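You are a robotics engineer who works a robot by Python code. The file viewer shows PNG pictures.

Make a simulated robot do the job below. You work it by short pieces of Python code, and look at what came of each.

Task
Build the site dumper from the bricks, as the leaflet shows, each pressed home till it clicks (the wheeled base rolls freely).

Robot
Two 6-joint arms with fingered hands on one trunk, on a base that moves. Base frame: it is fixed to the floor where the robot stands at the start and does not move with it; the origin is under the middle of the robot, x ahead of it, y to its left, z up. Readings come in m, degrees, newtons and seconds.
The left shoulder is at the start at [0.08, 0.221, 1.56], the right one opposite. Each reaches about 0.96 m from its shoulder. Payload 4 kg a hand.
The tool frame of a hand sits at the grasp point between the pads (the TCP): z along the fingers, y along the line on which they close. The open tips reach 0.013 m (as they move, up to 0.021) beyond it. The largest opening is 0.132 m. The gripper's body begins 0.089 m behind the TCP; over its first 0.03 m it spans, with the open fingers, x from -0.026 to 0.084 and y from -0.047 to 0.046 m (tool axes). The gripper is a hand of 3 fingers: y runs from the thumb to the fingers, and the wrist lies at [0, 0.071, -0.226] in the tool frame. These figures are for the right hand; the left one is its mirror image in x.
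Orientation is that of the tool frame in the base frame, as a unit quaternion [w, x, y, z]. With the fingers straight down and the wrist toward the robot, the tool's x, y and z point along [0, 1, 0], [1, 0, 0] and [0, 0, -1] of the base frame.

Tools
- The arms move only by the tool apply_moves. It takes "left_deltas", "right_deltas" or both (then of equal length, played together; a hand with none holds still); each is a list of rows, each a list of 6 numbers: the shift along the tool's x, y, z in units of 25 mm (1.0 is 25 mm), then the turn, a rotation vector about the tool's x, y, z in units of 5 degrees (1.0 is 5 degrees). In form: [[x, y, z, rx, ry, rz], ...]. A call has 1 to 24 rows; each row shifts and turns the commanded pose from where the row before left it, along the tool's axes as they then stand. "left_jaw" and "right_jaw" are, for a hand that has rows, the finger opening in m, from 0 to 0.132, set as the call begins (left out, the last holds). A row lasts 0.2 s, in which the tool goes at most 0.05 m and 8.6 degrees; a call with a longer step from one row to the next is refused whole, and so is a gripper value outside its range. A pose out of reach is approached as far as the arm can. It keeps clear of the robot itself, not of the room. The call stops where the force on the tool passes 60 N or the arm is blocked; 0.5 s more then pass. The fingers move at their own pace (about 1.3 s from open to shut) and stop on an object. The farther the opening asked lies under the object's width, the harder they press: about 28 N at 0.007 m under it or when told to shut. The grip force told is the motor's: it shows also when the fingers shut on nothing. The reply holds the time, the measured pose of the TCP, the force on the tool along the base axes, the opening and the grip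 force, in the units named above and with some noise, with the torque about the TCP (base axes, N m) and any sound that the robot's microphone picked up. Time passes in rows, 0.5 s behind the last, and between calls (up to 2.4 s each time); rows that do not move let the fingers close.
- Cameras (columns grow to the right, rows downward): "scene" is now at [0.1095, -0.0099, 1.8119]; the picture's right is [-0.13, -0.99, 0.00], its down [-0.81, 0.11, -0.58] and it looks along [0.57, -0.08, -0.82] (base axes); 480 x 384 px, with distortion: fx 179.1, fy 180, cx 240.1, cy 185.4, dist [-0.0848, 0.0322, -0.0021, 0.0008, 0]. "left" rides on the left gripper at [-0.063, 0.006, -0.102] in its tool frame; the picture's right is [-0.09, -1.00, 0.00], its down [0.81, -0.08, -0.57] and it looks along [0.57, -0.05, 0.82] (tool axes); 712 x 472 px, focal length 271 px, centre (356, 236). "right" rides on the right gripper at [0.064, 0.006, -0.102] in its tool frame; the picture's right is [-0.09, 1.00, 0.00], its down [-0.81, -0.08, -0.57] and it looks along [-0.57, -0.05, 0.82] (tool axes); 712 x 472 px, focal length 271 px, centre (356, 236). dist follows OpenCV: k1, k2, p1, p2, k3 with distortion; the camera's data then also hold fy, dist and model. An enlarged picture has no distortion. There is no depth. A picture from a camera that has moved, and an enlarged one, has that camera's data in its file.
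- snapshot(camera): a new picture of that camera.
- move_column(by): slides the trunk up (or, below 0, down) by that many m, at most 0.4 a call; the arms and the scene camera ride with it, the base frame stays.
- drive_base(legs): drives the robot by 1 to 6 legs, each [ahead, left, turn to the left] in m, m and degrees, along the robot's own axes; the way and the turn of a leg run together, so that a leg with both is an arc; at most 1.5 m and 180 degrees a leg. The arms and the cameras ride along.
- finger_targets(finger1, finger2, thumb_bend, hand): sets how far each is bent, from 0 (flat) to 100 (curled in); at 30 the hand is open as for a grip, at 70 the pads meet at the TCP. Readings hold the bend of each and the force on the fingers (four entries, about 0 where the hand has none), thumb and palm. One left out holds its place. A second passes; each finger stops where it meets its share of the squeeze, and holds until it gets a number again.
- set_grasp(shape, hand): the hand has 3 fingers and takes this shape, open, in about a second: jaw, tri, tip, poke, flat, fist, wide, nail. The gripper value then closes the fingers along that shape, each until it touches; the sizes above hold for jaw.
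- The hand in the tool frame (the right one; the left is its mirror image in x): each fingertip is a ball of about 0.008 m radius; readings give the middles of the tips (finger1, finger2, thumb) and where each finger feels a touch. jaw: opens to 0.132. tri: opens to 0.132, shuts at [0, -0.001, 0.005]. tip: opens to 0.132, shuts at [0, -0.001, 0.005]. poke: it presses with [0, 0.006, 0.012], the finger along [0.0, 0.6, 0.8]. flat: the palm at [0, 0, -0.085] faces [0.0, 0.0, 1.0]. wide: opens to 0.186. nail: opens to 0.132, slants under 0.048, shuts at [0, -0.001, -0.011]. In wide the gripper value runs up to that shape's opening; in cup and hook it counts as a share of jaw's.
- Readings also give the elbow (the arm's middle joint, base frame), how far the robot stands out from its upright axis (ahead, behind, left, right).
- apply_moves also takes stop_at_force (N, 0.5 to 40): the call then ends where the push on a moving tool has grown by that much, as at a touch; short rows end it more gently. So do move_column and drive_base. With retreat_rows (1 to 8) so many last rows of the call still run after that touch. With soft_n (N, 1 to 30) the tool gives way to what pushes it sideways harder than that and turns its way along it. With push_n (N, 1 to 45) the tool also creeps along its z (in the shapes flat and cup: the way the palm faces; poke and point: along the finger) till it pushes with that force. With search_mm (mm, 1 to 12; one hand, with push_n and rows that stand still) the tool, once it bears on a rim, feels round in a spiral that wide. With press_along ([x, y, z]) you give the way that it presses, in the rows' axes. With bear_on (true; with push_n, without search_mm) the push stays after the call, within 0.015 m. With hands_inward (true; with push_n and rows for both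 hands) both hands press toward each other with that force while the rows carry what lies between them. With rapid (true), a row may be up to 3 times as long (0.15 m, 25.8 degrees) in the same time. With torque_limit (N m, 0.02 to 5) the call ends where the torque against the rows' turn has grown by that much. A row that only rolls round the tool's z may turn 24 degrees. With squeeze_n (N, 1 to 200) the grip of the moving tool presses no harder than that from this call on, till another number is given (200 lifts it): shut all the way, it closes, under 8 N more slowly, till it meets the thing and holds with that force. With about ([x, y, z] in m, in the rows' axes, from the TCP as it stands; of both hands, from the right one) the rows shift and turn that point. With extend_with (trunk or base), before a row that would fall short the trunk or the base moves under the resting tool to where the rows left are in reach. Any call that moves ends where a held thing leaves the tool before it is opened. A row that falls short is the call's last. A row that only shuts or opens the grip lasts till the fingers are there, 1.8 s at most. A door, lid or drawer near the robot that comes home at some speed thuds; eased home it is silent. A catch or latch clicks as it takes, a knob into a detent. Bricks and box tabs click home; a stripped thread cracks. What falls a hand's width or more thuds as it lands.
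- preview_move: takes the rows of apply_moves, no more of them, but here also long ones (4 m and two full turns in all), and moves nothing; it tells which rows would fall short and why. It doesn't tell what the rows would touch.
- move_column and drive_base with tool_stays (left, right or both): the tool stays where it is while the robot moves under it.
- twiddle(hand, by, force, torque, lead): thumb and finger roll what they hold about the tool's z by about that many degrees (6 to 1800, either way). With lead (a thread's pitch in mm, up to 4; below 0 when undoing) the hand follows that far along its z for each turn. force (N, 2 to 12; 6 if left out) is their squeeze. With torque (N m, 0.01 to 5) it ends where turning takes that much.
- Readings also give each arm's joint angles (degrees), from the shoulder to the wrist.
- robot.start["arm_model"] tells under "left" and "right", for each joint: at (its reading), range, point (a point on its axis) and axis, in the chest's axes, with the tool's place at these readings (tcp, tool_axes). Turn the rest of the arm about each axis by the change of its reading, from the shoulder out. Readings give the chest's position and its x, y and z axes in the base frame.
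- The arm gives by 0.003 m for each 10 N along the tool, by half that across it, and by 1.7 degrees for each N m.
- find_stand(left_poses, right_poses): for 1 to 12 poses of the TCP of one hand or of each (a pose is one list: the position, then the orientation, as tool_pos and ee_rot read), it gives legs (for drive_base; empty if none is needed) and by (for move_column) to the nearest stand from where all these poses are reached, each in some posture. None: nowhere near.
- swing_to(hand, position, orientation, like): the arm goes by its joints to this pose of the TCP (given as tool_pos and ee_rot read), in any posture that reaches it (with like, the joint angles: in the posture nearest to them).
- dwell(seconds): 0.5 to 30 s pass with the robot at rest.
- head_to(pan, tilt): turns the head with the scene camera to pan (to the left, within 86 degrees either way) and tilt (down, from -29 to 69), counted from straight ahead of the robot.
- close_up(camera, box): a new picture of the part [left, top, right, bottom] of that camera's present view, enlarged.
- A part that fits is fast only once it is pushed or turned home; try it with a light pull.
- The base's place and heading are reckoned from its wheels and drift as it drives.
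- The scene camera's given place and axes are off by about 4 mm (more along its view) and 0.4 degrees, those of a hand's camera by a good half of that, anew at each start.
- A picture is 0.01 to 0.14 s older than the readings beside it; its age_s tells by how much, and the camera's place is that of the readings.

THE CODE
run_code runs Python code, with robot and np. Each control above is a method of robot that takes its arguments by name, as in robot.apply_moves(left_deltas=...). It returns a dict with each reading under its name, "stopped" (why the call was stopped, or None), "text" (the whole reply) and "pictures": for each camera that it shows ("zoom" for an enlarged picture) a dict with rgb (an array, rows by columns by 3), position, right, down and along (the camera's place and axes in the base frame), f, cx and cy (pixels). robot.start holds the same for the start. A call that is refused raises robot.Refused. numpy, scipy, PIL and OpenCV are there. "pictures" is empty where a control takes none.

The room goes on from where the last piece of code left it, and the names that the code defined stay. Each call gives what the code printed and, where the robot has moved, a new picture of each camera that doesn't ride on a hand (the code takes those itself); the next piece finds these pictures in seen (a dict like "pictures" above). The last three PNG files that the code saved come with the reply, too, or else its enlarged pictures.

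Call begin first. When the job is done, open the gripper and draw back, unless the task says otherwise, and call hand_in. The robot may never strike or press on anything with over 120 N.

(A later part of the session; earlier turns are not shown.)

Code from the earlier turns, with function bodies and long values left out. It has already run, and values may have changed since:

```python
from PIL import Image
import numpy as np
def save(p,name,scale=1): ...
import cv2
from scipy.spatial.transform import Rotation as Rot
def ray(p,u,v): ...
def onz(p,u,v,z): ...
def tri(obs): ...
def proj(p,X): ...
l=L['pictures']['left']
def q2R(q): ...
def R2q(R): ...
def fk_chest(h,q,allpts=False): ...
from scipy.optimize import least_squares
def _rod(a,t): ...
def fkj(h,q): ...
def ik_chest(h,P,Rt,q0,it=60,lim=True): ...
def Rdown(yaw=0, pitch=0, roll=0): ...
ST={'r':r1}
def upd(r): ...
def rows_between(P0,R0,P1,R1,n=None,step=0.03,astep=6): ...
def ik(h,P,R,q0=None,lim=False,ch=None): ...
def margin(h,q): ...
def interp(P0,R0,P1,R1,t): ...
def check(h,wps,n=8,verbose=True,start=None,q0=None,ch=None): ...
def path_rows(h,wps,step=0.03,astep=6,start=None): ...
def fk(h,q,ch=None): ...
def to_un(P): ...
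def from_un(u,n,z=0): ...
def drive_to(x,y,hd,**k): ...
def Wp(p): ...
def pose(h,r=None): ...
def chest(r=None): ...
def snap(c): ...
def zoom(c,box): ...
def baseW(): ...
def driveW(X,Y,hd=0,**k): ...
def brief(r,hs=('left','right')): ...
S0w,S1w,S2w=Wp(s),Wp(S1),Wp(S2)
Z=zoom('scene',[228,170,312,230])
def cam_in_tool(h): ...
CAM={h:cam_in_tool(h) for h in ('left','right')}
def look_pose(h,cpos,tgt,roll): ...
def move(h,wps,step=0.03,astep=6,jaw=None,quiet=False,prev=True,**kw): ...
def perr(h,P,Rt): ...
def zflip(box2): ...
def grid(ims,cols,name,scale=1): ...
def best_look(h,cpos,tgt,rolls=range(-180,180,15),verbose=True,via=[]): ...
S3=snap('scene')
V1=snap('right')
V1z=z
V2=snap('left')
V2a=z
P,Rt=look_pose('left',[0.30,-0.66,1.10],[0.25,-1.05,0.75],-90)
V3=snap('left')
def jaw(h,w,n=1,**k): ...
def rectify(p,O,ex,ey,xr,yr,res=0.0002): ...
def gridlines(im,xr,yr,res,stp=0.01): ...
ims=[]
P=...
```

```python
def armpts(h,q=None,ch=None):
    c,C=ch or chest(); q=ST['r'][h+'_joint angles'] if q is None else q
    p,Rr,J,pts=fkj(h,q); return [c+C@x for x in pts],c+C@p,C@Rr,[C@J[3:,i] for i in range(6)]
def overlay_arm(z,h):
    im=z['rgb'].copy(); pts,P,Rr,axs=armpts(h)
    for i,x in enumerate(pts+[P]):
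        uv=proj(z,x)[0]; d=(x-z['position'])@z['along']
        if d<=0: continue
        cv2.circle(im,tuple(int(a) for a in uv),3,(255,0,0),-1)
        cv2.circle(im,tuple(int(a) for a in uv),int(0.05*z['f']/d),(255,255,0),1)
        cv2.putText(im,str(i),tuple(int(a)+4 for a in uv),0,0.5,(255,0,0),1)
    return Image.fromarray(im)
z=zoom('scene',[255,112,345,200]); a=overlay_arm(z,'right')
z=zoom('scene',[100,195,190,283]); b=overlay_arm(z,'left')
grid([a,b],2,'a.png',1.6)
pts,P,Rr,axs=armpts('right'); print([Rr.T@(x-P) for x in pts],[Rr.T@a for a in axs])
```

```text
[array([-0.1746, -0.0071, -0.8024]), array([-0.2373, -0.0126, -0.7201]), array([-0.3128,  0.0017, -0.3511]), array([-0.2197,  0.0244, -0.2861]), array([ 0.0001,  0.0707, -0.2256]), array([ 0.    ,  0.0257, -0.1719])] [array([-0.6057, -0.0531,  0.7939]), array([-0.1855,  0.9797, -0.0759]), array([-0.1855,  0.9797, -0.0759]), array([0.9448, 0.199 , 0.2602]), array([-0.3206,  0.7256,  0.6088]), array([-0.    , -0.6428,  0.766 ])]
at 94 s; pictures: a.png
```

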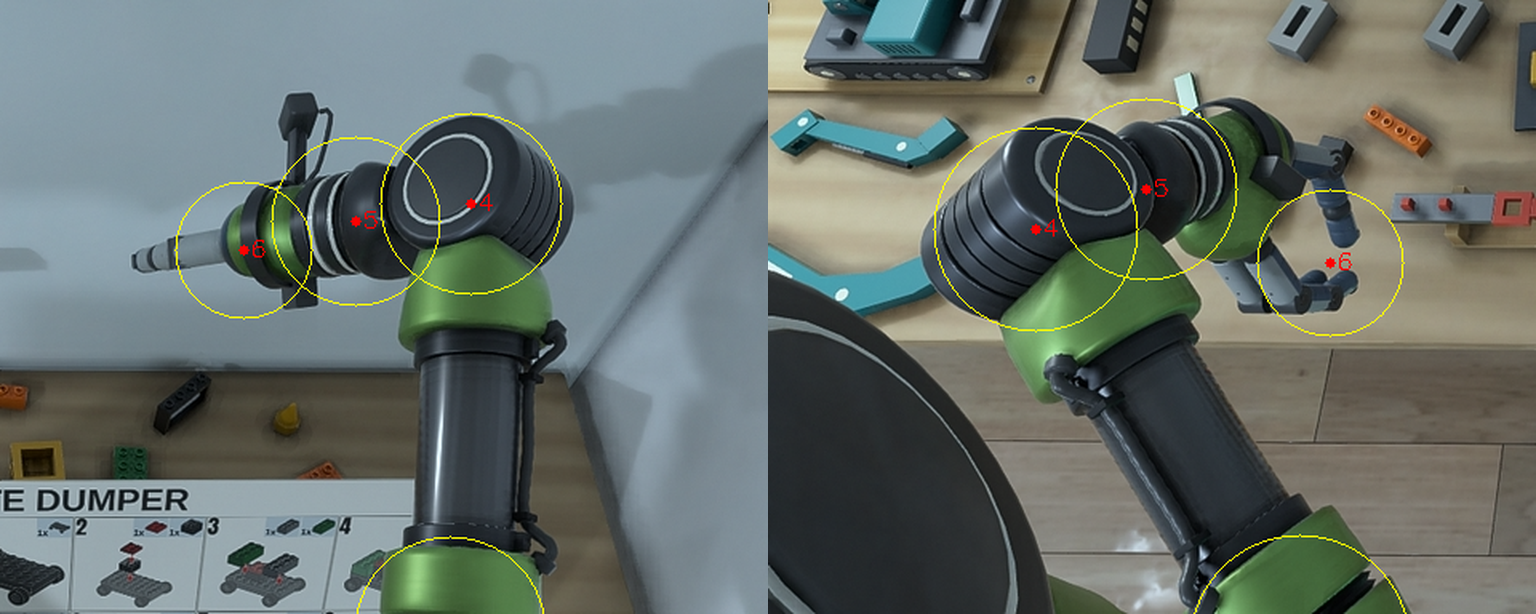

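```python
def unflipV(u,v): return u,v
print('cw1 top',tri([(V2,676/2,620/2),(S0w,587/2.5,489/2.5)]))
print('cw2 top',tri([(V2a,975/2,208/2),(V1,8/2,336/2)]))
print('gb2 top',tri([(V2,789/2,463/2),(V1,74/2,609/2)]))
print('lat1 top',tri([(V2,440/2,305/2),(Wp(l),248/1.5,138/1.5)]))
print('lat2 top',tri([(V2,313/2,237/2),(Wp(l),357/1.5,319/1.5)]))
print('cab top',tri([(V2,452/2,218/2),(Wp(l),225/1.5,238/1.5)]))
print('black',tri([(V2a,452/2,164/2),(Wp(l),107/1.5,183/1.5)]))
print('jib peg',tri([(V2,792/2,703/2),(V3,1006/2,85/2)]))
print('b2 corner',tri([(V2,851/2,457/2),(V3,1322/2,214/2)]),tri([(V2,860/2,580/2),(V3,1094/2,216/2)]))
print('hook',tri([(V2,1318/2,127/2),(S3,559/2.5,393/2.5)]))
print('cone top',tri([(V1z,1000/2,264/2),(Wp(Z) if False else Z,602/2,102/2)]))
print('win top',tri([(V1z,797/2,180/2),(Z,467/2,68/2)]),tri([(V1z,710/2,259/2),(Z,416/2,105/2)]))
z=zoom('scene',[170,140,250,204]); save(z,'a.png',2); Zc=z
```

```text
cw1 top (array([ 0.4432, -0.624 ,  0.7663]), [0.004657292484389964, 0.0046572924843901325])
cw2 top (array([ 0.8132, -0.6466,  0.7803]), [0.002383760873947476, 0.002383760873947488])
gb2 top (array([ 0.5762, -0.7251,  0.7859]), [0.0009402811859089336, 0.0009402811859087856])
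lat1 top (array([ 0.7013, -0.4429,  0.8226]), [0.0001234762222498486, 0.00012347622224985334])
lat2 top (array([ 0.7594, -0.3375,  0.8206]), [0.0020637952435256586, 0.002063795243525545])
cab top (array([ 0.7882, -0.4366,  0.7947]), [0.0019592087491685454, 0.001959208749168589])
black (array([ 0.8374, -0.5235,  0.7614]), [0.00021455282113989744, 0.00021455282114009723])
jib peg (array([ 0.3855, -0.7217,  0.8124]), [0.0005139750380526218, 0.0005139750380526506])
b2 corner (array([ 0.5839, -0.7846,  0.7596]), [0.00013398851147578336, 0.00013398851147589254]) (array([ 0.4731, -0.7925,  0.7568]), [0.00015325225818774396, 0.0001532522581878388])
hook (array([ 0.7413, -0.9701,  0.9802]), [0.0035133387727447705, 0.003513338772744774])
cone top (array([ 0.7821, -1.3917,  0.7962]), [0.007281305728461533, 0.007281305728461366])
win top (array([ 0.815 , -1.3041,  0.7992]), [0.004591230602472408, 0.004591230602472342]) (array([ 0.7828, -1.2669,  0.7959]), [0.003103687558107962, 0.0031036875581074634])
at 94 s; pictures: a.png
```

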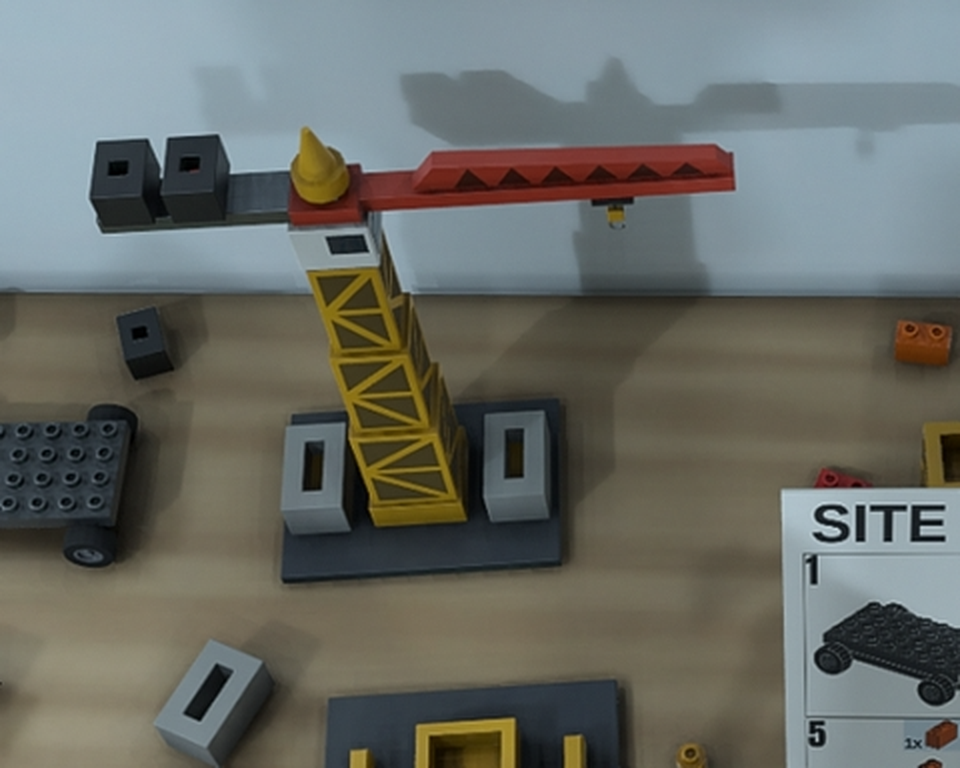

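```python
ZT=0.752
def box(c,half,yaw=0,Rm=None): return (np.array(c,float),np.array(half,float),Rm if Rm is not None else Rot.from_euler('z',yaw,degrees=True).as_matrix())
def sbox(x,y,hx,hy,top,yaw=0): return box([x,y,(top+0.74)/2],[hx,hy,(top-0.74)/2],yaw)
tl=np.degrees(np.arctan2(0.15,0.268))
ENV=dict(wall=box([1.36,-0.7,1.2],[0.5,2,1.2]),wallR=box([0,-2.2,1.2],[2,0.5,1.2]),table=box([0.57,-0.5,0.70],[0.295,1.2,0.05]),
 leaflet=box([0.485,-1.252,0.887],[0.005,0.218,0.156],Rm=Rot.from_euler('y',tl,degrees=True).as_matrix()),
 stand=sbox(0.505,-1.25,0.097,0.218,0.757),
 gus1=box([0.55,-1.125,0.85],[0.004,0.004,0.11],Rm=Rot.from_euler('y',-20,degrees=True).as_matrix()),
 gus2=box([0.55,-1.375,0.85],[0.004,0.004,0.11],Rm=Rot.from_euler('y',-20,degrees=True).as_matrix()),
 tower=sbox(0.722,-0.826,0.028,0.028,1.085),cbase=sbox(0.722,-0.826,0.058,0.083,0.80,4),
 jib=box([0.728,-0.865,1.02],[0.02,0.152,0.025]),hook=box([0.735,-0.965,0.99],[0.01,0.015,0.02]),
 lat0=sbox(0.689,-1.133,0.027,0.027,0.835,2),cone=sbox(0.786,-1.39,0.014,0.014,0.80),
 lat1=sbox(0.701,-0.443,0.022,0.022,0.823),lat2=sbox(0.759,-0.338,0.018,0.018,0.823,40),cab=sbox(0.783,-0.442,0.024,0.018,0.80,-135),
 cw1=sbox(0.443,-0.628,0.018,0.012,0.782,-10),cw2=sbox(0.814,-0.646,0.018,0.012,0.782,15),
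 gb1=sbox(0.576,-0.574,0.028,0.018,0.786,-20),gb2=sbox(0.577,-0.726,0.028,0.018,0.786,-25),
 bar=sbox(0.59,-0.402,0.062,0.02,0.78),digger=sbox(0.59,-0.2,0.085,0.12,0.87),dboard=sbox(0.59,-0.1,0.09,0.25,0.765),
 dleaf=sbox(0.77,0.0,0.10,0.24,1.04),b2=sbox(0.535,-0.87,0.058,0.083,0.79,4),jib2=sbox(0.385,-0.86,0.03,0.155,0.83),boom=sbox(0.40,-0.05,0.1,0.15,0.78))
def spheres(h,q,ch,w=0.05,P=None,Rr=None):
    pts,P0,R0,axs=armpts(h,q,ch)
    if P is None:P,Rr=P0,R0
    sx=1 if h=='right' else -1
    S_=[];nm=[]
    def cap(a,b,r0,r1,n,name):
        for t in np.linspace(0,1,n): S_.append(np.r_[a+(b-a)*t,r0+(r1-r0)*t]); nm.append(name)
    cap(pts[1],pts[2],0.07,0.06,6,'upper');cap(pts[2],pts[3],0.06,0.052,3,'elbow');cap(pts[3],pts[4],0.048,0.045,8,'fore')
    cap(pts[4],pts[4],0.06,0.06,1,'wrist')
    T=lambda x,y,z:P+Rr@np.array([sx*x,y,z])
    cap(T(0,0.035,-0.183),T(0,0.0,-0.14),0.038,0.038,3,'hand')
    cap(T(0,-0.02,-0.112),T(0,0.02,-0.112),0.03,0.03,3,'palm')
    cap(T(0.066,0.006,-0.105),T(0.066,0.006,-0.105),0.022,0.022,1,'cam')
    t=w/2+0.008; kn=0.046+ (w-0.016)*0.33; mid=t+0.013-(w-0.016)*0.12
    for x,sg in ((0,-1),(0.012,1),(-0.012,1)):
        cap(T(x,sg*t,0.0045),T(x,sg*mid,-0.011),0.008,0.009,3,'tip');cap(T(x,sg*mid,-0.011),T(x,sg*kn,-0.04),0.009,0.012,4,'finger');cap(T(x,sg*kn,-0.04),T(x,sg*0.03,-0.1),0.012,0.012,4,'finger')
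    return np.array(S_),nm
def clearance(h,q,ch=None,w=0.05,P=None,Rr=None,skip=(),top=3):
    S_,nm=spheres(h,q,ch or chest(),w,P,Rr); out=[]
    for k,(c,hf,Rm) in ENV.items():
        if k in skip: continue
        d=np.abs((S_[:,:3]-c)@Rm)-hf
        dist=np.linalg.norm(np.maximum(d,0),axis=1)+np.minimum(d.max(1),0)-S_[:,3]
        if k=='table': dist=np.where([n in('tip','finger') for n in nm],1,dist)
        i=int(np.argmin(dist)); out.append((round(float(dist[i]),3),k,nm[i]))
    out.sort(); return out[:top]
def path_clear(h,wps,w=None,n=6,ch=None,start=None,q0=None,skip=()):
    P0,R0=start or pose(h); q=np.array(q0 if q0 is not None else ST['r'][h+'_joint angles']); w=ST['r'][h+'_grip_width'] if w is None else w; res=[]
    for P1,R1 in wps:
        best=(9,);mm=1e9;ee=0
        for t in np.linspace(0,1,n+1)[1:]:
            P,R_=interp(P0,R0,np.array(P1),R1,t); q,e=ik(h,P,R_,q,ch=ch); c=clearance(h,q,ch,w,skip=skip)[0]; mm=min(mm,margin(h,q));ee=max(ee,e)
            if c[0]<best[0]:best=c
        res.append((best,round(mm),round(ee,4),q.round(0).tolist())); P0,R0=np.array(P1),R1
    return res
def show_clear(h,wps,**k):
    for x in path_clear(h,wps,**k): print('  ',x)
def rel(x,y,z):
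    c,_=chest(); return np.array([c[0]+x,c[1]+y,z])
for h,s_ in (('left',1),('right',-1)):
    print(h,clearance(h,ST['r'][h+'_joint angles']))
wr=[(rel(0.45,-0.22,1.16),pose('right')[1]),(rel(0.40,-0.22,1.16),Rdown(-90,0,-35))]
print(Rdown(-90,0,-35),Rdown(90,0,35))
show_clear('right',wr)
wl=[(rel(0.40,0.22,1.16),Rdown(90,0,35))]
show_clear('left',wl)
```

```text
left [(0.173, 'jib2', 'tip'), (0.261, 'b2', 'tip'), (0.265, 'cw1', 'tip')]
right [(0.148, 'leaflet', 'tip'), (0.152, 'wall', 'tip'), (0.222, 'jib', 'finger')]
[[ 0.8192  0.     -0.5736]
 [ 0.     -1.     -0.    ]
 [-0.5736  0.     -0.8192]] [[-0.8192  0.     -0.5736]
 [ 0.      1.      0.    ]
 [ 0.5736  0.     -0.8192]]
   ((0.104, 'leaflet', 'tip'), 10, 0, [16.0, -14.0, 0.0, 137.0, 48.0, -100.0, 74.0])
   ((0.169, 'leaflet', 'cam'), -25, 0, [8.0, 17.0, 0.0, 102.0, 63.0, -140.0, 138.0])
   ((0.196, 'jib2', 'tip'), -25, 0, [9.0, 16.0, 0.0, 103.0, 63.0, -140.0, 138.0])
at 94 s; pictures: none, as the robot has not moved
```

```python
CARRY={'right':Rdown(-90,0,35),'left':Rdown(90,0,-35)}
def carry_pose(h,x=0.43,z=1.15): return rel(x,0.22 if h=='left' else -0.22,z),CARRY[h]
def safe_move(h,wps,minc=0.02,skip=(),w=None,**k):
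    res=path_clear(h,wps,w=w,skip=skip)
    bad=[x for x in res if x[0][0]<minc or x[1]<1 or x[2]>1e-3]
    if bad:
        print('UNSAFE',h); [print('  ',x) for x in res]; raise RuntimeError('unsafe')
    return move(h,wps,**k)
upd(robot.set_grasp(shape='jaw',hand='left'))
safe_move('right',[carry_pose('right')]); safe_move('left',[carry_pose('left')])
r=driveW(-0.06,-0.55); brief(r)
```

```text
t=97.2 stop=None
 right P=[ 0.4153 -1.2826  1.1492] F=[-0.3 -0.1 -0.1] M=[ 0.    0.   -0.03] w=0.1319 g=0.0 q=[16.6, -17.7, 0.0, 138.6, 48.1, -96.9, 76.8]
t=101.2 stop=None
 left P=[ 0.414  -0.8424  1.1515] F=[-0.4  0.   0.4] M=[-0.01  0.    0.  ] w=0.1306 g=0.0 q=[17.7, -18.3, 0.0, 139.5, 48.7, -97.6, 77.0]
base [0.3808, -0.4072, 49.1] un [ 0.5537 -0.0631] None
baseW [-0.0633 -0.5539 -0.5   ]
t=104.5 stop=None
 left P=[ 0.3691 -0.3368  1.1514] F=[ 0.5  0.  -0.1] M=[0.02 0.01 0.01] w=0.1306 g=0.0 q=[17.7, -18.3, 0.0, 139.4, 48.7, -97.5, 76.9]
 right P=[ 0.3725 -0.7751  1.149 ] F=[-0.3  0.   1. ] M=[-0.   -0.01  0.03] w=0.1319 g=0.2 q=[16.6, -17.6, 0.0, 138.6, 48.1, -97.0, 76.9]
at 104 s; pictures: scene
```

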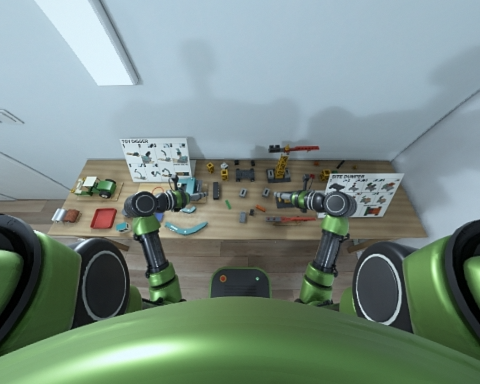

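```python
PITCH=0.016
def zoom_at(c,X,half,maxz=6):
    p=snap(c); uv=proj(p,X)[0]; d=(X-p['position'])@p['along']; hp=max(half*p['f']/d,472/2/maxz)
    H,W_=p['rgb'].shape[:2]; hw=hp*W_/H
    if hp>=H/2: 
        p['hand']=c; p['tool']=pose(c) if c!='scene' else None; return p
    u=np.clip(uv[0],hw,W_-hw);v=np.clip(uv[1],hp,H-hp)
    z=zoom(c,[u-hw,v-hp,u+hw,v+hp]); z['hand']=c; z['tool']=pose(c) if c!='scene' else None
    return z
def grid_pts(ni,nj,p=None):
    p=p or PITCH
    return np.array([[(i-(ni-1)/2)*p,(j-(nj-1)/2)*p,0] for i in range(ni) for j in range(nj)])
def Rz(a): return Rot.from_euler('z',a,degrees=True).as_matrix()
g0=np.array([0.412,-0.570,0.775])
safe_move('right',[([0.40,-0.62,1.0],Rdown(-90,0,10)),([0.412,-0.57,0.85],Rdown(-90))])
z=zoom_at('right',g0,0.04); save(z,'a.png',2); print({k:v for k,v in z.items() if k!='rgb'})
```

```text
t=107.9 stop=None
 right P=[ 0.4126 -0.5698  0.8522] F=[-0.  -0.3  0. ] M=[0.02 0.02 0.01] w=0.1319 g=0.1 q=[-19.1, 8.4, 0.0, 68.2, 40.7, -67.4, 95.7]
{'position': array([ 0.4753, -0.5751,  0.9533]), 'right': array([-0.095 , -0.9954,  0.0073]), 'down': array([-0.8171,  0.0821,  0.5706]), 'along': array([-0.5686,  0.0483, -0.8212]), 'f': 1077.5, 'cx': 358.2, 'cy': 528.7, 'age_s': 0.026, 'hand': 'right', 'tool': (array([ 0.4126, -0.5698,  0.8522]), array([[ 1.    , -0.001 ,  0.0038],
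       [-0.001 , -1.    , -0.0061],
       [ 0.0038,  0.0061, -1.    ]]))}
at 108 s; pictures: scene, a.png
```

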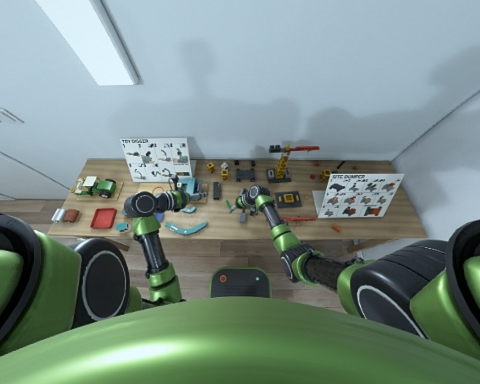

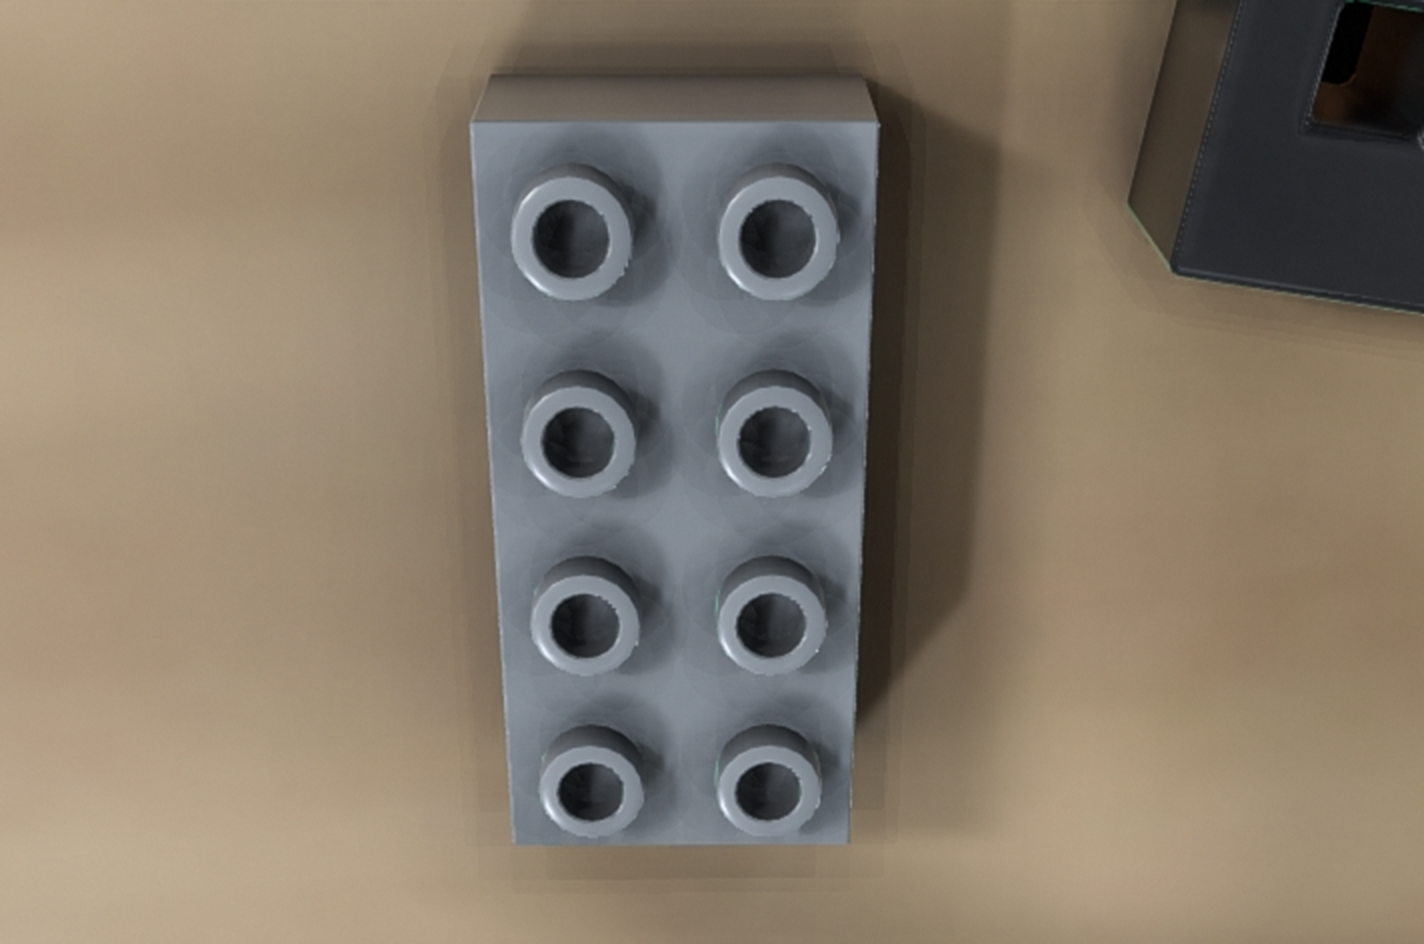

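```python
RI=0.003;RO=0.0047
def ring_score(p,O,ex,ey,half,res=0.0001,signed=True):
    im=rectify(p,O,ex,ey,(-half[0],half[0]),(-half[1],half[1]),res).astype(np.float32)
    g=np.log(cv2.GaussianBlur(im.max(2)*0.5+im.mean(2)*0.5,(0,0),1.2)+12)
    gx=cv2.Sobel(g,cv2.CV_32F,1,0,ksize=3)/8;gy=cv2.Sobel(g,cv2.CV_32F,0,1,ksize=3)/8
    m=np.hypot(gx,gy); k=1/(m+0.025); gx*=k;gy*=k
    n=int(RI/res)+4; yy,xx=np.mgrid[-n:n+1,-n:n+1]; rr=np.hypot(xx,yy)+1e-6
    wgt=np.exp(-0.5*((rr-RI/res)/1.2)**2); wgt/=wgt.sum()
    sc=cv2.filter2D(gx,-1,(wgt*xx/rr).astype(np.float32))+cv2.filter2D(gy,-1,(wgt*yy/rr).astype(np.float32))
    return sc,im
def find_studs(p,C,Rm,pts,search=0.005,local=0.0015,thr=0.2,res=0.0001,yaws=(0,)):
    # pts: model stud-top points (plane z=0 of the frame C,Rm). returns idx, pixels, scores
    half=(np.abs(pts[:,0]).max()+search+0.012,np.abs(pts[:,1]).max()+search+0.012)
    sc,im=ring_score(p,C,Rm[:,0],Rm[:,1],half,res)
    sd=cv2.GaussianBlur(cv2.dilate(sc,np.ones((9,9),np.uint8)),(0,0),2); n=int(search/res); best=(-9,)
    for ya in yaws:
        ij=np.round(((pts@Rz(ya).T)[:,:2]+np.array(half))/res).astype(int); acc=0
        try:
            for u,v in ij: acc=acc+sd[v-n:v+n+1,u-n:u+n+1]
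        except ValueError: continue
        dv,du=np.unravel_index(np.argmax(acc),acc.shape)
        if acc.max()>best[0]: best=(acc.max(),ij+np.array([du-n,dv-n]))
    m=int(local/res); out=[];idx=[];ss=[]
    for k,(u,v) in enumerate(best[1]):
        w=sc[v-m:v+m+1,u-m:u+m+1]; dv,du=np.unravel_index(np.argmax(w),w.shape)
        if w.max()<thr or dv in(0,2*m) or du in (0,2*m): continue
        f=lambda a,b,c:0.5*(a-c)/(a-2*b+c)
        x=(u-m+du+f(w[dv,du-1],w[dv,du],w[dv,du+1]))*res-half[0]; y=(v-m+dv+f(w[dv-1,du],w[dv,du],w[dv+1,du]))*res-half[1]
        out.append(proj(p,C+Rm[:,0]*x+Rm[:,1]*y)[0]);idx.append(k);ss.append(float(w.max()))
    return np.array(idx,int),np.array(out).reshape(-1,2),np.array(ss)
G42=grid_pts(4,2)
idx,uv,ss=find_studs(z,g0,Rz(-4),G42,search=0.007); print(idx,uv*2,ss)
CAL={'right':[],'left':[]}
def tool_avg(h,n=3):
    Ps=[];Rs=[]
    for i in range(n):
        r=upd(robot.dwell(seconds=0.5)); P,R_=pose(h);Ps.append(P);Rs.append(R_)
    return np.mean(Ps,0),Rot.from_matrix(np.array(Rs)).mean().as_matrix()
def cal_view(h,P,R_,via=[]):
    safe_move(h,via+[(np.array(P),R_)],quiet=True); T=tool_avg(h,2)
    z=zoom_at(h,g0,0.042); idx,uv,ss=find_studs(z,g0,Rz(-4),G42,search=0.007)
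    cp=T[1].T@(z['position']-T[0])
    print(h,np.array(P),len(idx),ss.round(2),cp)
    CAL[h].append((z,idx,uv,T))
for P,R_ in [([0.412,-0.57,0.85],Rdown(-90)),([0.412,-0.57,0.81],Rdown(-90)),([0.46,-0.57,0.83],Rdown(-90)),([0.38,-0.54,0.83],Rdown(-110)),([0.40,-0.57,0.83],Rdown(-90,0,25)),([0.412,-0.57,0.83],Rdown(-45)),([0.412,-0.57,0.82],Rdown(0)),([0.412,-0.57,0.82],Rdown(45)),([0.412,-0.57,0.82],Rdown(90)),([0.40,-0.57,0.88],Rdown(90,15,0))]:
    cal_view('right',P,R_)
```

```text
[0 1 2 3 4 5 6 7] [[767.2615 790.9465]
 [590.0762 791.3286]
 [770.2107 624.7133]
 [584.0286 625.2431]
 [773.2271 441.6569]
 [577.4709 441.9801]
 [776.502  238.3766]
 [570.0175 238.5439]] [0.8537 0.8589 0.8536 0.8562 0.8471 0.8554 0.8536 0.853 ]
right [ 0.412 -0.57   0.85 ] 8 [0.85 0.86 0.86 0.86 0.85 0.85 0.85 0.85] [ 0.0622  0.0047 -0.1005]
UNSAFE right
   ((0.017, 'cw1', 'tip'), 49, 0, [-19.0, 13.0, 0.0, 54.0, 44.0, -61.0, 88.0])
Traceback (most recent call last):
  File "code29", line 47, in <module>
    cal_view('right',P,R_)
    ~~~~~~~~^^^^^^^^^^^^^^
  File "code29", line 41, in cal_view
    safe_move(h,via+[(np.array(P),R_)],quiet=True); T=tool_avg(h,2)
    ~~~~~~~~~^^^^^^^^^^^^^^^^^^^^^^^^^^^^^^^^^^^^^
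  File "code27", line 8, in safe_move
    print('UNSAFE',h); [print('  ',x) for x in res]; raise RuntimeError('unsafe')
                                                     ^^^^^^^^^^^^^^^^^^^^^^^^^^^^
RuntimeError: unsafe
at 110 s; pictures: scene, 138_zoom.png
```

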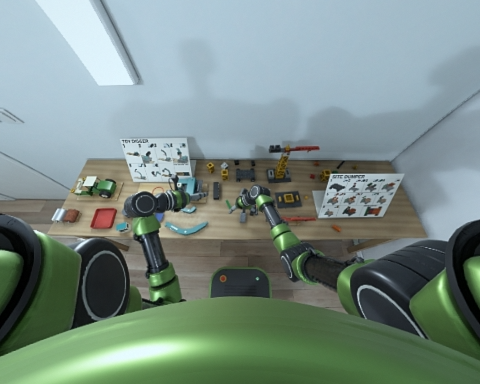

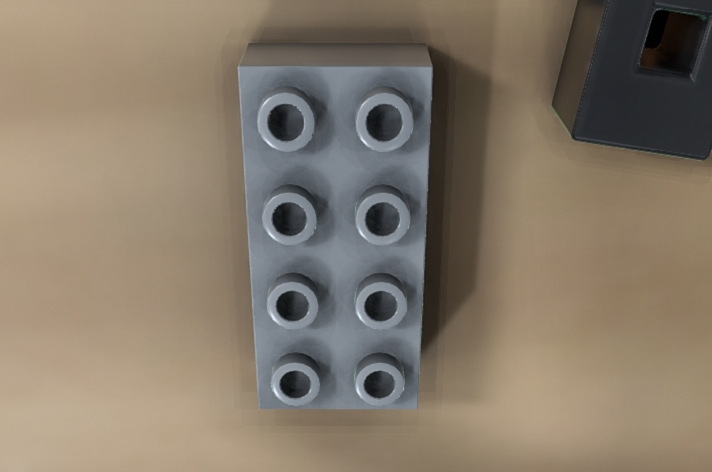

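```python
def cal_view(h,P,R_,via=[]):
    safe_move(h,via+[(np.array(P),R_)],quiet=True); T=tool_avg(h,2)
    z=zoom_at(h,g0,0.042); idx,uv,ss=find_studs(z,g0,Rz(-4),G42,search=0.007)
    cp=T[1].T@(z['position']-T[0])
    print(h,np.array(P),len(idx),ss.min().round(2),cp,perr(h,np.array(P),R_))
    CAL[h].append((z,idx,uv,T))
for P,R_ in [([0.412,-0.57,0.82],Rdown(-90)),([0.46,-0.57,0.83],Rdown(-90)),([0.38,-0.54,0.83],Rdown(-110)),([0.40,-0.57,0.83],Rdown(-90,0,25)),([0.412,-0.57,0.83],Rdown(-45)),([0.412,-0.57,0.825],Rdown(0)),([0.412,-0.57,0.825],Rdown(45)),([0.412,-0.57,0.825],Rdown(90)),([0.40,-0.57,0.88],Rdown(90,15,0))]:
    cal_view('right',P,R_)
save(CAL['right'][-1][0],'a.png')
```

```text
right [ 0.412 -0.57   0.82 ] 7 0.85 [ 0.0616  0.0067 -0.101 ] (array([0.2222, 1.2426, 1.6   ]), array([ 0.056 , -0.1522, -0.1618]))
right [ 0.46 -0.57  0.83] 8 0.86 [ 0.0634  0.0052 -0.1006] (array([-2.9442, -0.5202,  0.    ]), array([0.    , 0.    , 0.3507]))
right [ 0.38 -0.54  0.83] 8 0.84 [ 0.0612  0.0052 -0.1013] (array([ 1.2696,  0.0514, -2.6   ]), array([ 0.0367,  0.2536, -0.1654]))
right [ 0.4  -0.57  0.83] 8 0.84 [ 0.062   0.005  -0.1016] (array([ 1.7648,  0.878 , -1.2   ]), array([0.0305, 0.0379, 0.0718]))
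right [ 0.412 -0.57   0.83 ] 8 0.84 [ 0.0632  0.0039 -0.1009] (array([-0.5539, -0.4685,  1.5   ]), array([-0.1236, -0.2243, -0.2259]))
UNSAFE right
   ((0.036, 'cw1', 'tip'), 10, 0.002, [-24.0, 39.0, 0.0, 12.0, 15.0, -89.0, 18.0])
Traceback (most recent call last):
  File "code30", line 9, in <module>
    cal_view('right',P,R_)
    ~~~~~~~~^^^^^^^^^^^^^^
  File "code30", line 3, in cal_view
    safe_move(h,via+[(np.array(P),R_)],quiet=True); T=tool_avg(h,2)
    ~~~~~~~~~^^^^^^^^^^^^^^^^^^^^^^^^^^^^^^^^^^^^^
  File "code27", line 8, in safe_move
    print('UNSAFE',h); [print('  ',x) for x in res]; raise RuntimeError('unsafe')
                                                     ^^^^^^^^^^^^^^^^^^^^^^^^^^^^
RuntimeError: unsafe
at 123 s; pictures: scene, 157_zoom.png, 163_zoom.png, 169_zoom.png
```

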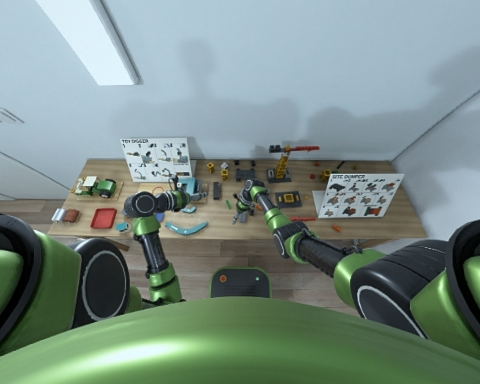

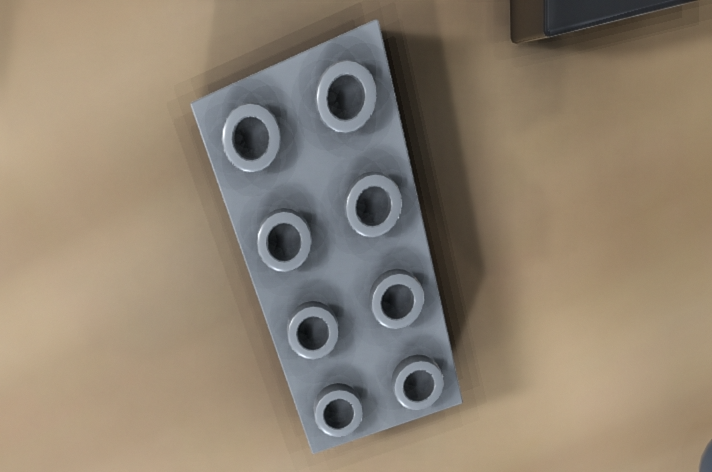

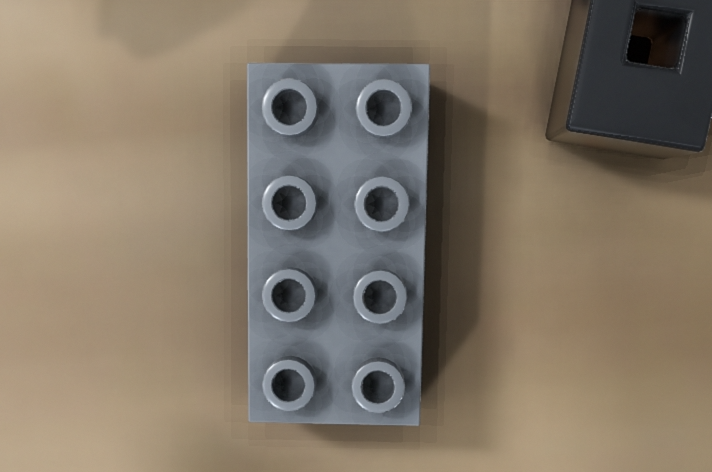

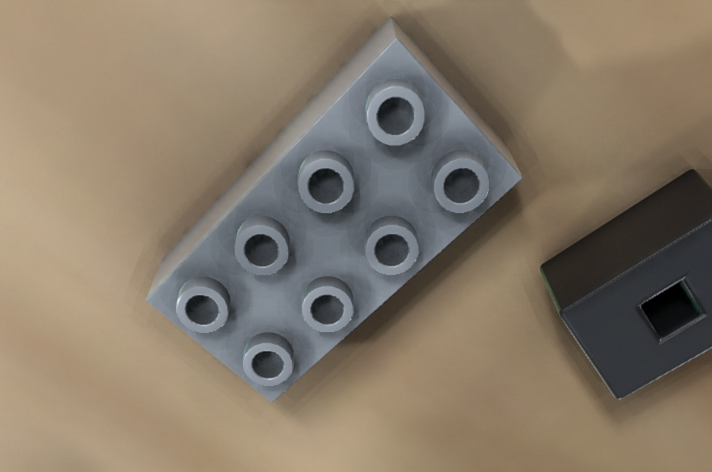

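```python
safe_move('right',[([0.412,-0.57,0.93],Rdown(-60))])
r=upd(robot.move_column(by=-0.06)); brief(r); print(chest()[0])
for P,R_ in [([0.412,-0.57,0.825],Rdown(-30)),([0.412,-0.57,0.825],Rdown(0)),([0.412,-0.57,0.825],Rdown(45)),([0.412,-0.57,0.825],Rdown(90)),([0.40,-0.57,0.88],Rdown(90,15,0))]:
    cal_view('right',P,R_)
save(CAL['right'][-1][0],'a.png')
```

```text
t=124.2 stop=None
 right P=[ 0.4107 -0.5714  0.9274] F=[-0.  -0.1 -1.2] M=[-0.02  0.01  0.04] w=0.1319 g=0.1 q=[-18.5, 11.2, 0.0, 77.4, 39.3, -96.3, 79.7]
t=125.5 stop=None
 left P=[ 0.3673 -0.3336  1.0906] F=[ 0.2 -0.7  0.3] M=[ 0.    0.   -0.02] w=0.1306 g=0.0 q=[17.8, -18.5, 0.0, 139.6, 48.7, -97.5, 76.8]
 right P=[ 0.4119 -0.5714  0.8688] F=[ 0.9  0.3 -0.5] M=[-0.04 -0.    0.03] w=0.1319 g=0.0 q=[-18.5, 11.3, 0.0, 77.5, 39.4, -96.6, 79.9]
[-0.0604 -0.5526  1.4999]
right [ 0.412 -0.57   0.825] 8 0.84 [ 0.0639  0.0051 -0.1014] (array([-1.0384,  0.5637, -2.8   ]), array([0.1037, 0.1244, 0.0969]))
right [ 0.412 -0.57   0.825] 8 0.84 [ 0.0645  0.0053 -0.1002] (array([ 1.8117, -0.1622,  1.9   ]), array([0.2832, 0.2264, 0.0126]))
right [ 0.412 -0.57   0.825] 8 0.84 [ 0.0645  0.0058 -0.1002] (array([-1.1064, -0.2821,  0.1   ]), array([-0.5831, -0.3821, -0.1287]))
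right [ 0.412 -0.57   0.825] 8 0.84 [ 0.0653  0.0066 -0.1005] (array([0.0667, 0.191 , 0.7   ]), array([-0.0638,  0.4082, -0.0577]))
right [ 0.4  -0.57  0.88] 8 0.85 [ 0.064   0.0054 -0.0992] (array([-2.2843, -0.0731,  1.3   ]), array([ 0.1744, -0.068 ,  0.1594]))
at 139 s; pictures: scene, a.png
```

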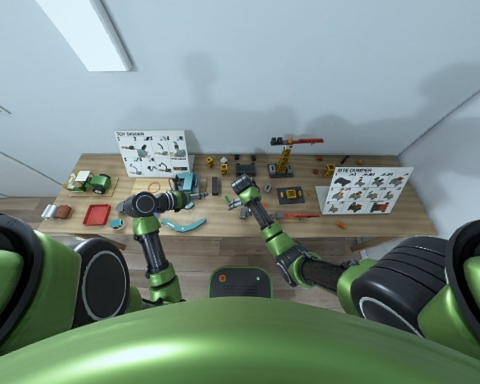

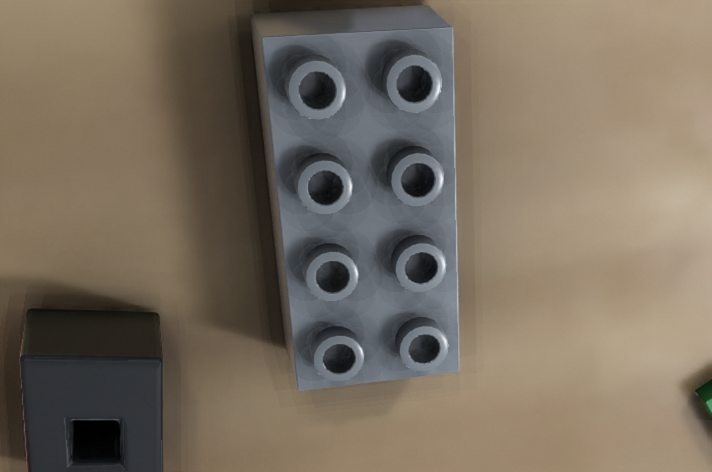

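```python
def with_cam(p,pos,Rc):
    p=dict(p); p['position']=pos; p['right'],p['down'],p['along']=Rc[:,0],Rc[:,1],Rc[:,2]; return p
def camR(p):
    M=np.array([p['right'],p['down'],p['along']]).T; u_,_,vt=np.linalg.svd(M); return u_@vt
def calib(h,src,fixpitch=None):
    def res(x):
        out=[]
        pts=grid_pts(4,2,fixpitch or x[10])@Rz(x[9]).T+x[6:9]
        for z,idx,uv,T in CAL[h]:
            if src=='cam': pos,Rc=z['position'],camR(z)
            else: pos,Rc=T[0]+T[1]@CAM[h][0],T[1]@CAM[h][1]
            p=with_cam(z,pos+Rc@x[:3],Rc@Rot.from_rotvec(x[3:6]).as_matrix())
            d=(x[6:9]-pos)@Rc[:,2]
            out.append(((proj(p,pts[idx])-uv)*d/z['f']*1000).ravel())
        return np.concatenate(out)
    s_=least_squares(res,np.r_[np.zeros(6),g0,-4,0.016],x_scale=np.r_[[1e-3]*3,[1e-2]*3,[1e-3]*3,1,1e-4])
    print(h,src,'dpos mm',s_.x[:3]*1000,'drot deg',np.degrees(s_.x[3:6]),'brick',s_.x[6:],'rms mm',np.sqrt(np.mean(s_.fun**2)))
    k=0
    for z,idx,uv,T in CAL[h]:
        f=s_.fun[k:k+2*len(idx)].reshape(-1,2);k+=2*len(idx); print('   ',f.mean(0).round(2),f.std(0).round(2),end='')
    print()
    return s_.x
xr_=calib('right','cam'); calib('right','tool')
```

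```text
right cam dpos mm [-0.0077  1.7791 -4.6454] drot deg [0.0568 0.2567 0.0896] brick [ 0.4091 -0.567   0.7823 -5.4094  0.0162] rms mm 0.3938333071041741
    [0.03 0.45] [0.03 0.03]    [-0.85 -0.36] [0.09 0.03]    [ 0.12 -0.44] [0.03 0.03]    [ 0.31 -0.25] [0.05 0.03]    [ 0.08 -0.06] [0.06 0.06]    [0.43 0.12] [0.03 0.03]    [0.28 0.17] [0.03 0.03]    [-1.16 -0.04] [0.04 0.03]    [0.14 0.17] [0.01 0.03]    [0.54 0.1 ] [0.02 0.02]    [-0.02  0.08] [0.07 0.13]
right tool dpos mm [ 4.1978  3.5274 -1.3105] drot deg [ 0.3655 -1.0142 -0.6308] brick [ 0.4105 -0.5679  0.7831 -5.4729  0.0158] rms mm 0.3167402843675058
    [-0.1   0.29] [0.06 0.04]    [0.39 0.49] [0.05 0.05]    [-0.07 -0.47] [0.07 0.08]    [ 0.12 -0.33] [0.11 0.07]    [-0.33  0.09] [0.1  0.07]    [-0.18 -0.13] [0.1  0.07]    [0.65 0.06] [0.04 0.07]    [-0.72 -0.13] [0.1  0.11]    [0.21 0.2 ] [0.05 0.06]    [-0.03 -0.14] [0.04 0.09]    [0.14 0.13] [0.05 0.15]
at 139 s; pictures: none, as the robot has not moved
```

```python
def pnp(p,pts,uv,C,Rm,prior_rot=None):
    d=(C-p['position'])@p['along']
    def res(x):
        Rn=Rot.from_rotvec(x[3:]).as_matrix()@Rm
        r=((proj(p,pts@Rn.T+C+x[:3])-uv)*d/p['f']*1000).ravel()
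        if prior_rot: r=np.r_[r,np.degrees(x[3:5])*prior_rot]
        return r
    s_=least_squares(res,np.zeros(6),x_scale=[1e-3]*3+[1e-2]*3,loss='soft_l1',f_scale=0.1)
    return C+s_.x[:3],Rot.from_rotvec(s_.x[3:]).as_matrix()@Rm,float(np.sqrt(np.mean(s_.fun**2)))
z,idx,uv,T=CAL['right'][0]
C,Rm,e=pnp(z,G42[idx],uv,g0,Rz(-5)); print(C,Rot.from_matrix(Rm).as_euler('xyz',degrees=True),e)
z2,idx2,uv2,T2=CAL['right'][5]
C2,Rm2,e=pnp(z2,G42[idx2],uv2,g0,Rz(-5)); print(C2,Rot.from_matrix(Rm2).as_euler('xyz',degrees=True),e)
def inframe(p,C,Rm): return with_cam(p,Rm.T@(p['position']-C),Rm.T@camR(p))
a,b=inframe(z,C,Rm),inframe(z2,C2,Rm2)
# corners picked by hand in the two pictures
print('top +x+y',tri([(a,238,67),(b,147,298)]),'top +x-y',tri([(a,433,67),(b,273,402)]))
grid([Image.fromarray(z['rgb']),Image.fromarray(z2['rgb'])],2,'a.png',1.4)
print(proj(b,np.array([[.032,.016,-.0036],[.032,-.016,-.0036],[-.032,.016,-.0036],[-.032,-.016,-.0036]])))
```

```text
[ 0.409  -0.5661  0.7792] [ 0.0304  0.0483 -5.4775] 0.005068874451726157
[ 0.4082 -0.5662  0.7801] [ 0.0375  0.1934 -5.5234] 0.007169027674091605
top +x+y (array([0.0378, 0.0197, 0.1017]), [0.021351264815153842, 0.021351264815153845]) top +x-y (array([0.0357, 0.007 , 0.0968]), [0.02254397316985294, 0.022543973169852943])
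[[396.2058  34.7453]
 [524.9996 178.1746]
 [142.3135 301.0449]
 [271.1804 405.4783]]
at 139 s; pictures: a.png
```

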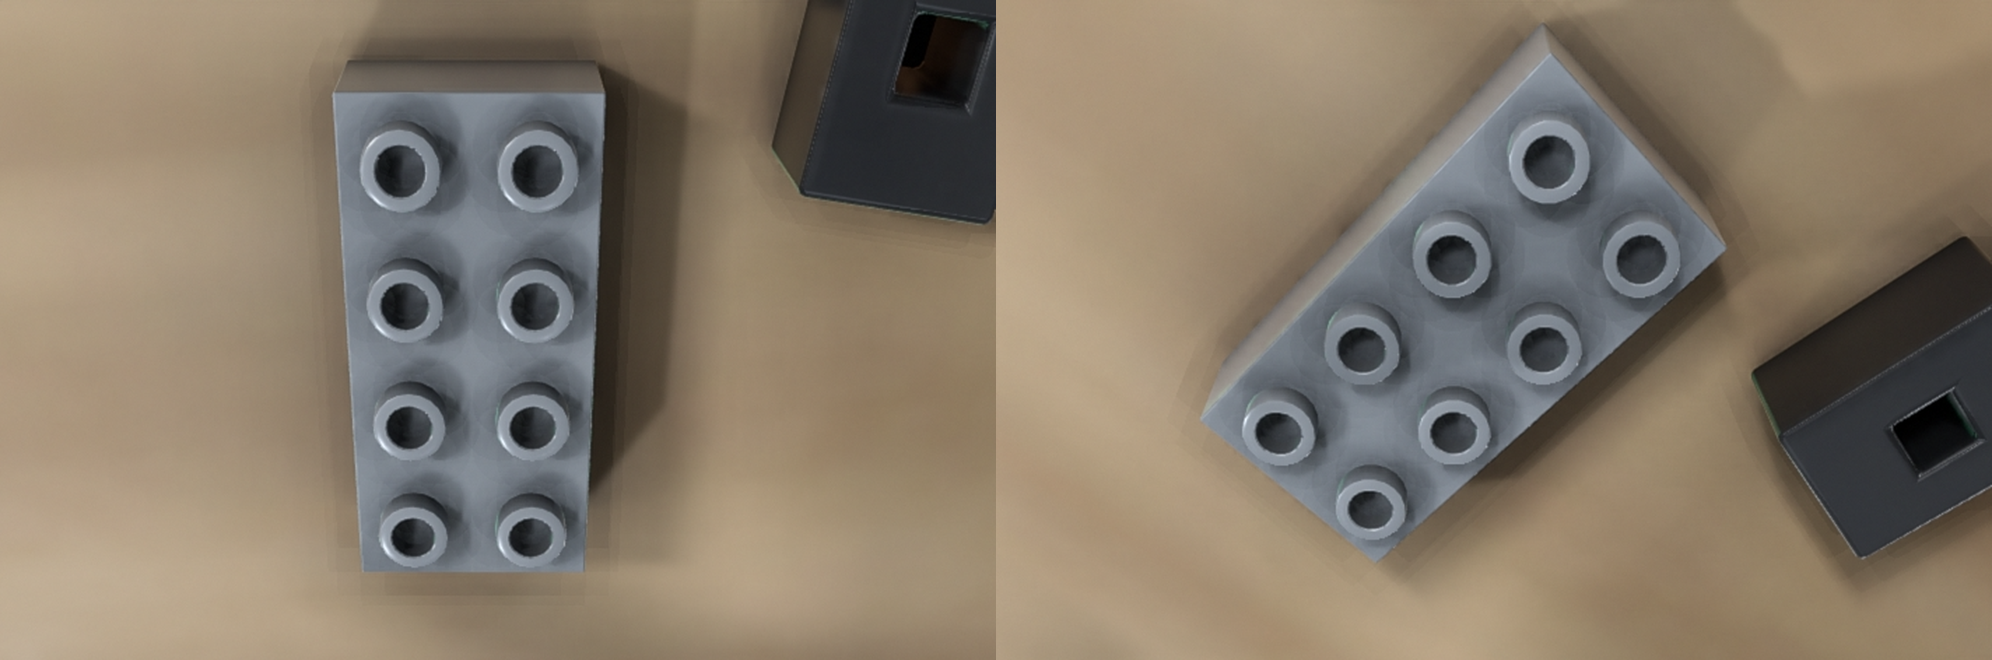

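```python
from scipy.ndimage import map_coordinates
def box_edges(a,b,ztop,zbot,campos,step=0.0015,off=(0,0)):
    # visible box edges, as sample points and tangents (object frame)
    lo=np.array([off[0]-a,off[1]-b,zbot]);hi=np.array([off[0]+a,off[1]+b,ztop]);X=[];Tn=[];tag=[]
    vis=lambda ax,s_:(campos[ax]>hi[ax]+1e-3) if s_ else (campos[ax]<lo[ax]-1e-3)
    for ax in range(3):
        o1,o2=[k for k in range(3) if k!=ax]
        for s1 in (0,1):
            for s2 in (0,1):
                if not(vis(o1,s1) or vis(o2,s2)): continue
                n=max(2,int(round((hi[ax]-lo[ax])/step)))
                for t in (np.arange(n)+0.5)/n:
                    x=np.zeros(3);x[ax]=lo[ax]+t*(hi[ax]-lo[ax]);x[o1]=(hi if s1 else lo)[o1];x[o2]=(hi if s2 else lo)[o2]
                    X.append(x);Tn.append(np.eye(3)[ax]);tag.append((ax,s1,s2))
    return np.array(X),np.array(Tn),tag
def circ(c,r,n=24):
    a=np.arange(n)*2*np.pi/n
    return c+r*np.c_[np.cos(a),np.sin(a),0*a],np.c_[-np.sin(a),np.cos(a),0*a]
def logim(p):
    if 'log' not in p: p['log']=np.log(cv2.GaussianBlur(p['rgb'].astype(np.float32),(0,0),0.8)+15)
    return p['log']
def edge_search(p,X,Tn,rng,thr=0.012):
    uv=proj(p,X); t=proj(p,X+Tn*1e-4)-uv; t/=np.linalg.norm(t,axis=1,keepdims=True)+1e-12; n=np.c_[-t[:,1],t[:,0]]
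    s_=np.arange(-rng-1,rng+1.01,0.5); L_=logim(p); prof=0
    for o in (-1.5,0,1.5):
        pts=uv[:,None,:]+n[:,None,:]*s_[None,:,None]+t[:,None,:]*o
        prof=prof+np.stack([map_coordinates(L_[...,c],[pts[...,1],pts[...,0]],order=1,mode='nearest') for c in range(3)],-1)/3
    g=np.linalg.norm(prof[:,2:]-prof[:,:-2],axis=-1)/1.732; ss=s_[1:-1]
    ismax=np.zeros_like(g,bool); ismax[:,1:-1]=(g[:,1:-1]>=g[:,:-2])&(g[:,1:-1]>=g[:,2:])
    sc=np.sqrt(g)*np.exp(-0.5*(ss/(0.8*rng))**2)*ismax
    k=np.clip(np.argmax(sc,1),1,len(ss)-2); ii=np.arange(len(k)); a,b,c=g[ii,k-1],g[ii,k],g[ii,k+1]
    d=ss[k]+0.5*np.clip(0.5*(a-c)/(a-2*b+c-1e-9),-.5,.5)
    H,W_=L_.shape[:2]; ok=(b>thr)&(sc[ii,k]>0)&(uv[:,0]>3)&(uv[:,0]<W_-4)&(uv[:,1]>3)&(uv[:,1]<H-4)
    return uv+n*d[:,None],n,ok
views=[]
for z,idx,uv,T in CAL['right']:
    C,Rm,e=pnp(z,G42[idx],uv,g0,Rz(-5)); views.append(inframe(z,C,Rm)); print(C,Rot.from_matrix(Rm).as_euler('xyz',degrees=True).round(2),round(e,3))
x=np.array([0.0318,0.0158,0.0036,0.0192])
for rng in (10,6,3,2):
    obs=[]
    for v in views:
        X,Tn,tag=box_edges(x[0],x[1],-x[2],-x[2]-x[3],v['position']); q,n,ok=edge_search(v,X,Tn,rng)
        obs.append((v,X/np.array([x[0],x[1],1]),(X[:,2]+x[2])/-x[3],q,n,ok))
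    def res(y):
        o=[]
        for v,Xn,t,q,n,ok in obs:
            X=np.c_[Xn[:,0]*y[0],Xn[:,1]*y[1],-y[2]-t*y[3]]; o.append(np.sum((proj(v,X)-q)*n,1)[ok])
        return np.concatenate(o)
    s_=least_squares(res,x,x_scale=1e-3,loss='cauchy',f_scale=0.7);x=s_.x; print(x*1000,np.median(np.abs(s_.fun)))
```

```text
[ 0.409  -0.5661  0.7792] [ 0.03  0.05 -5.48] 0.005
[ 0.4085 -0.5671  0.7801] [ 0.15  0.22 -5.59] 0.006
[ 0.4093 -0.566   0.7804] [ 0.11  0.08 -5.57] 0.009
[ 0.4086 -0.5654  0.78  ] [ 0.06  0.32 -5.44] 0.007
[ 0.41   -0.5661  0.7794] [-0.14  0.29 -5.5 ] 0.009
[ 0.4082 -0.5662  0.7801] [ 0.04  0.19 -5.52] 0.007
[ 0.4082 -0.5666  0.7799] [-0.03  0.13 -5.45] 0.006
[ 0.4096 -0.5675  0.7798] [-0.11  0.09 -5.53] 0.004
[ 0.4087 -0.5679  0.7795] [-0.35 -0.02 -5.52] 0.009
[ 0.4094 -0.5684  0.7794] [-0.24 -0.21 -5.57] 0.011
[ 0.4099 -0.567   0.7788] [-0.15 -0.05 -5.57] 0.007
[31.7647 15.7845  4.0643 18.7899] 0.31941568757029665
[31.7641 15.7851  4.0628 18.7933] 0.3125624830773288
[31.7658 15.7909  4.0756 18.7725] 0.28067822386806407
[31.7676 15.7952  4.0852 18.7564] 0.27419755524842526
at 139 s; pictures: none, as the robot has not moved
```

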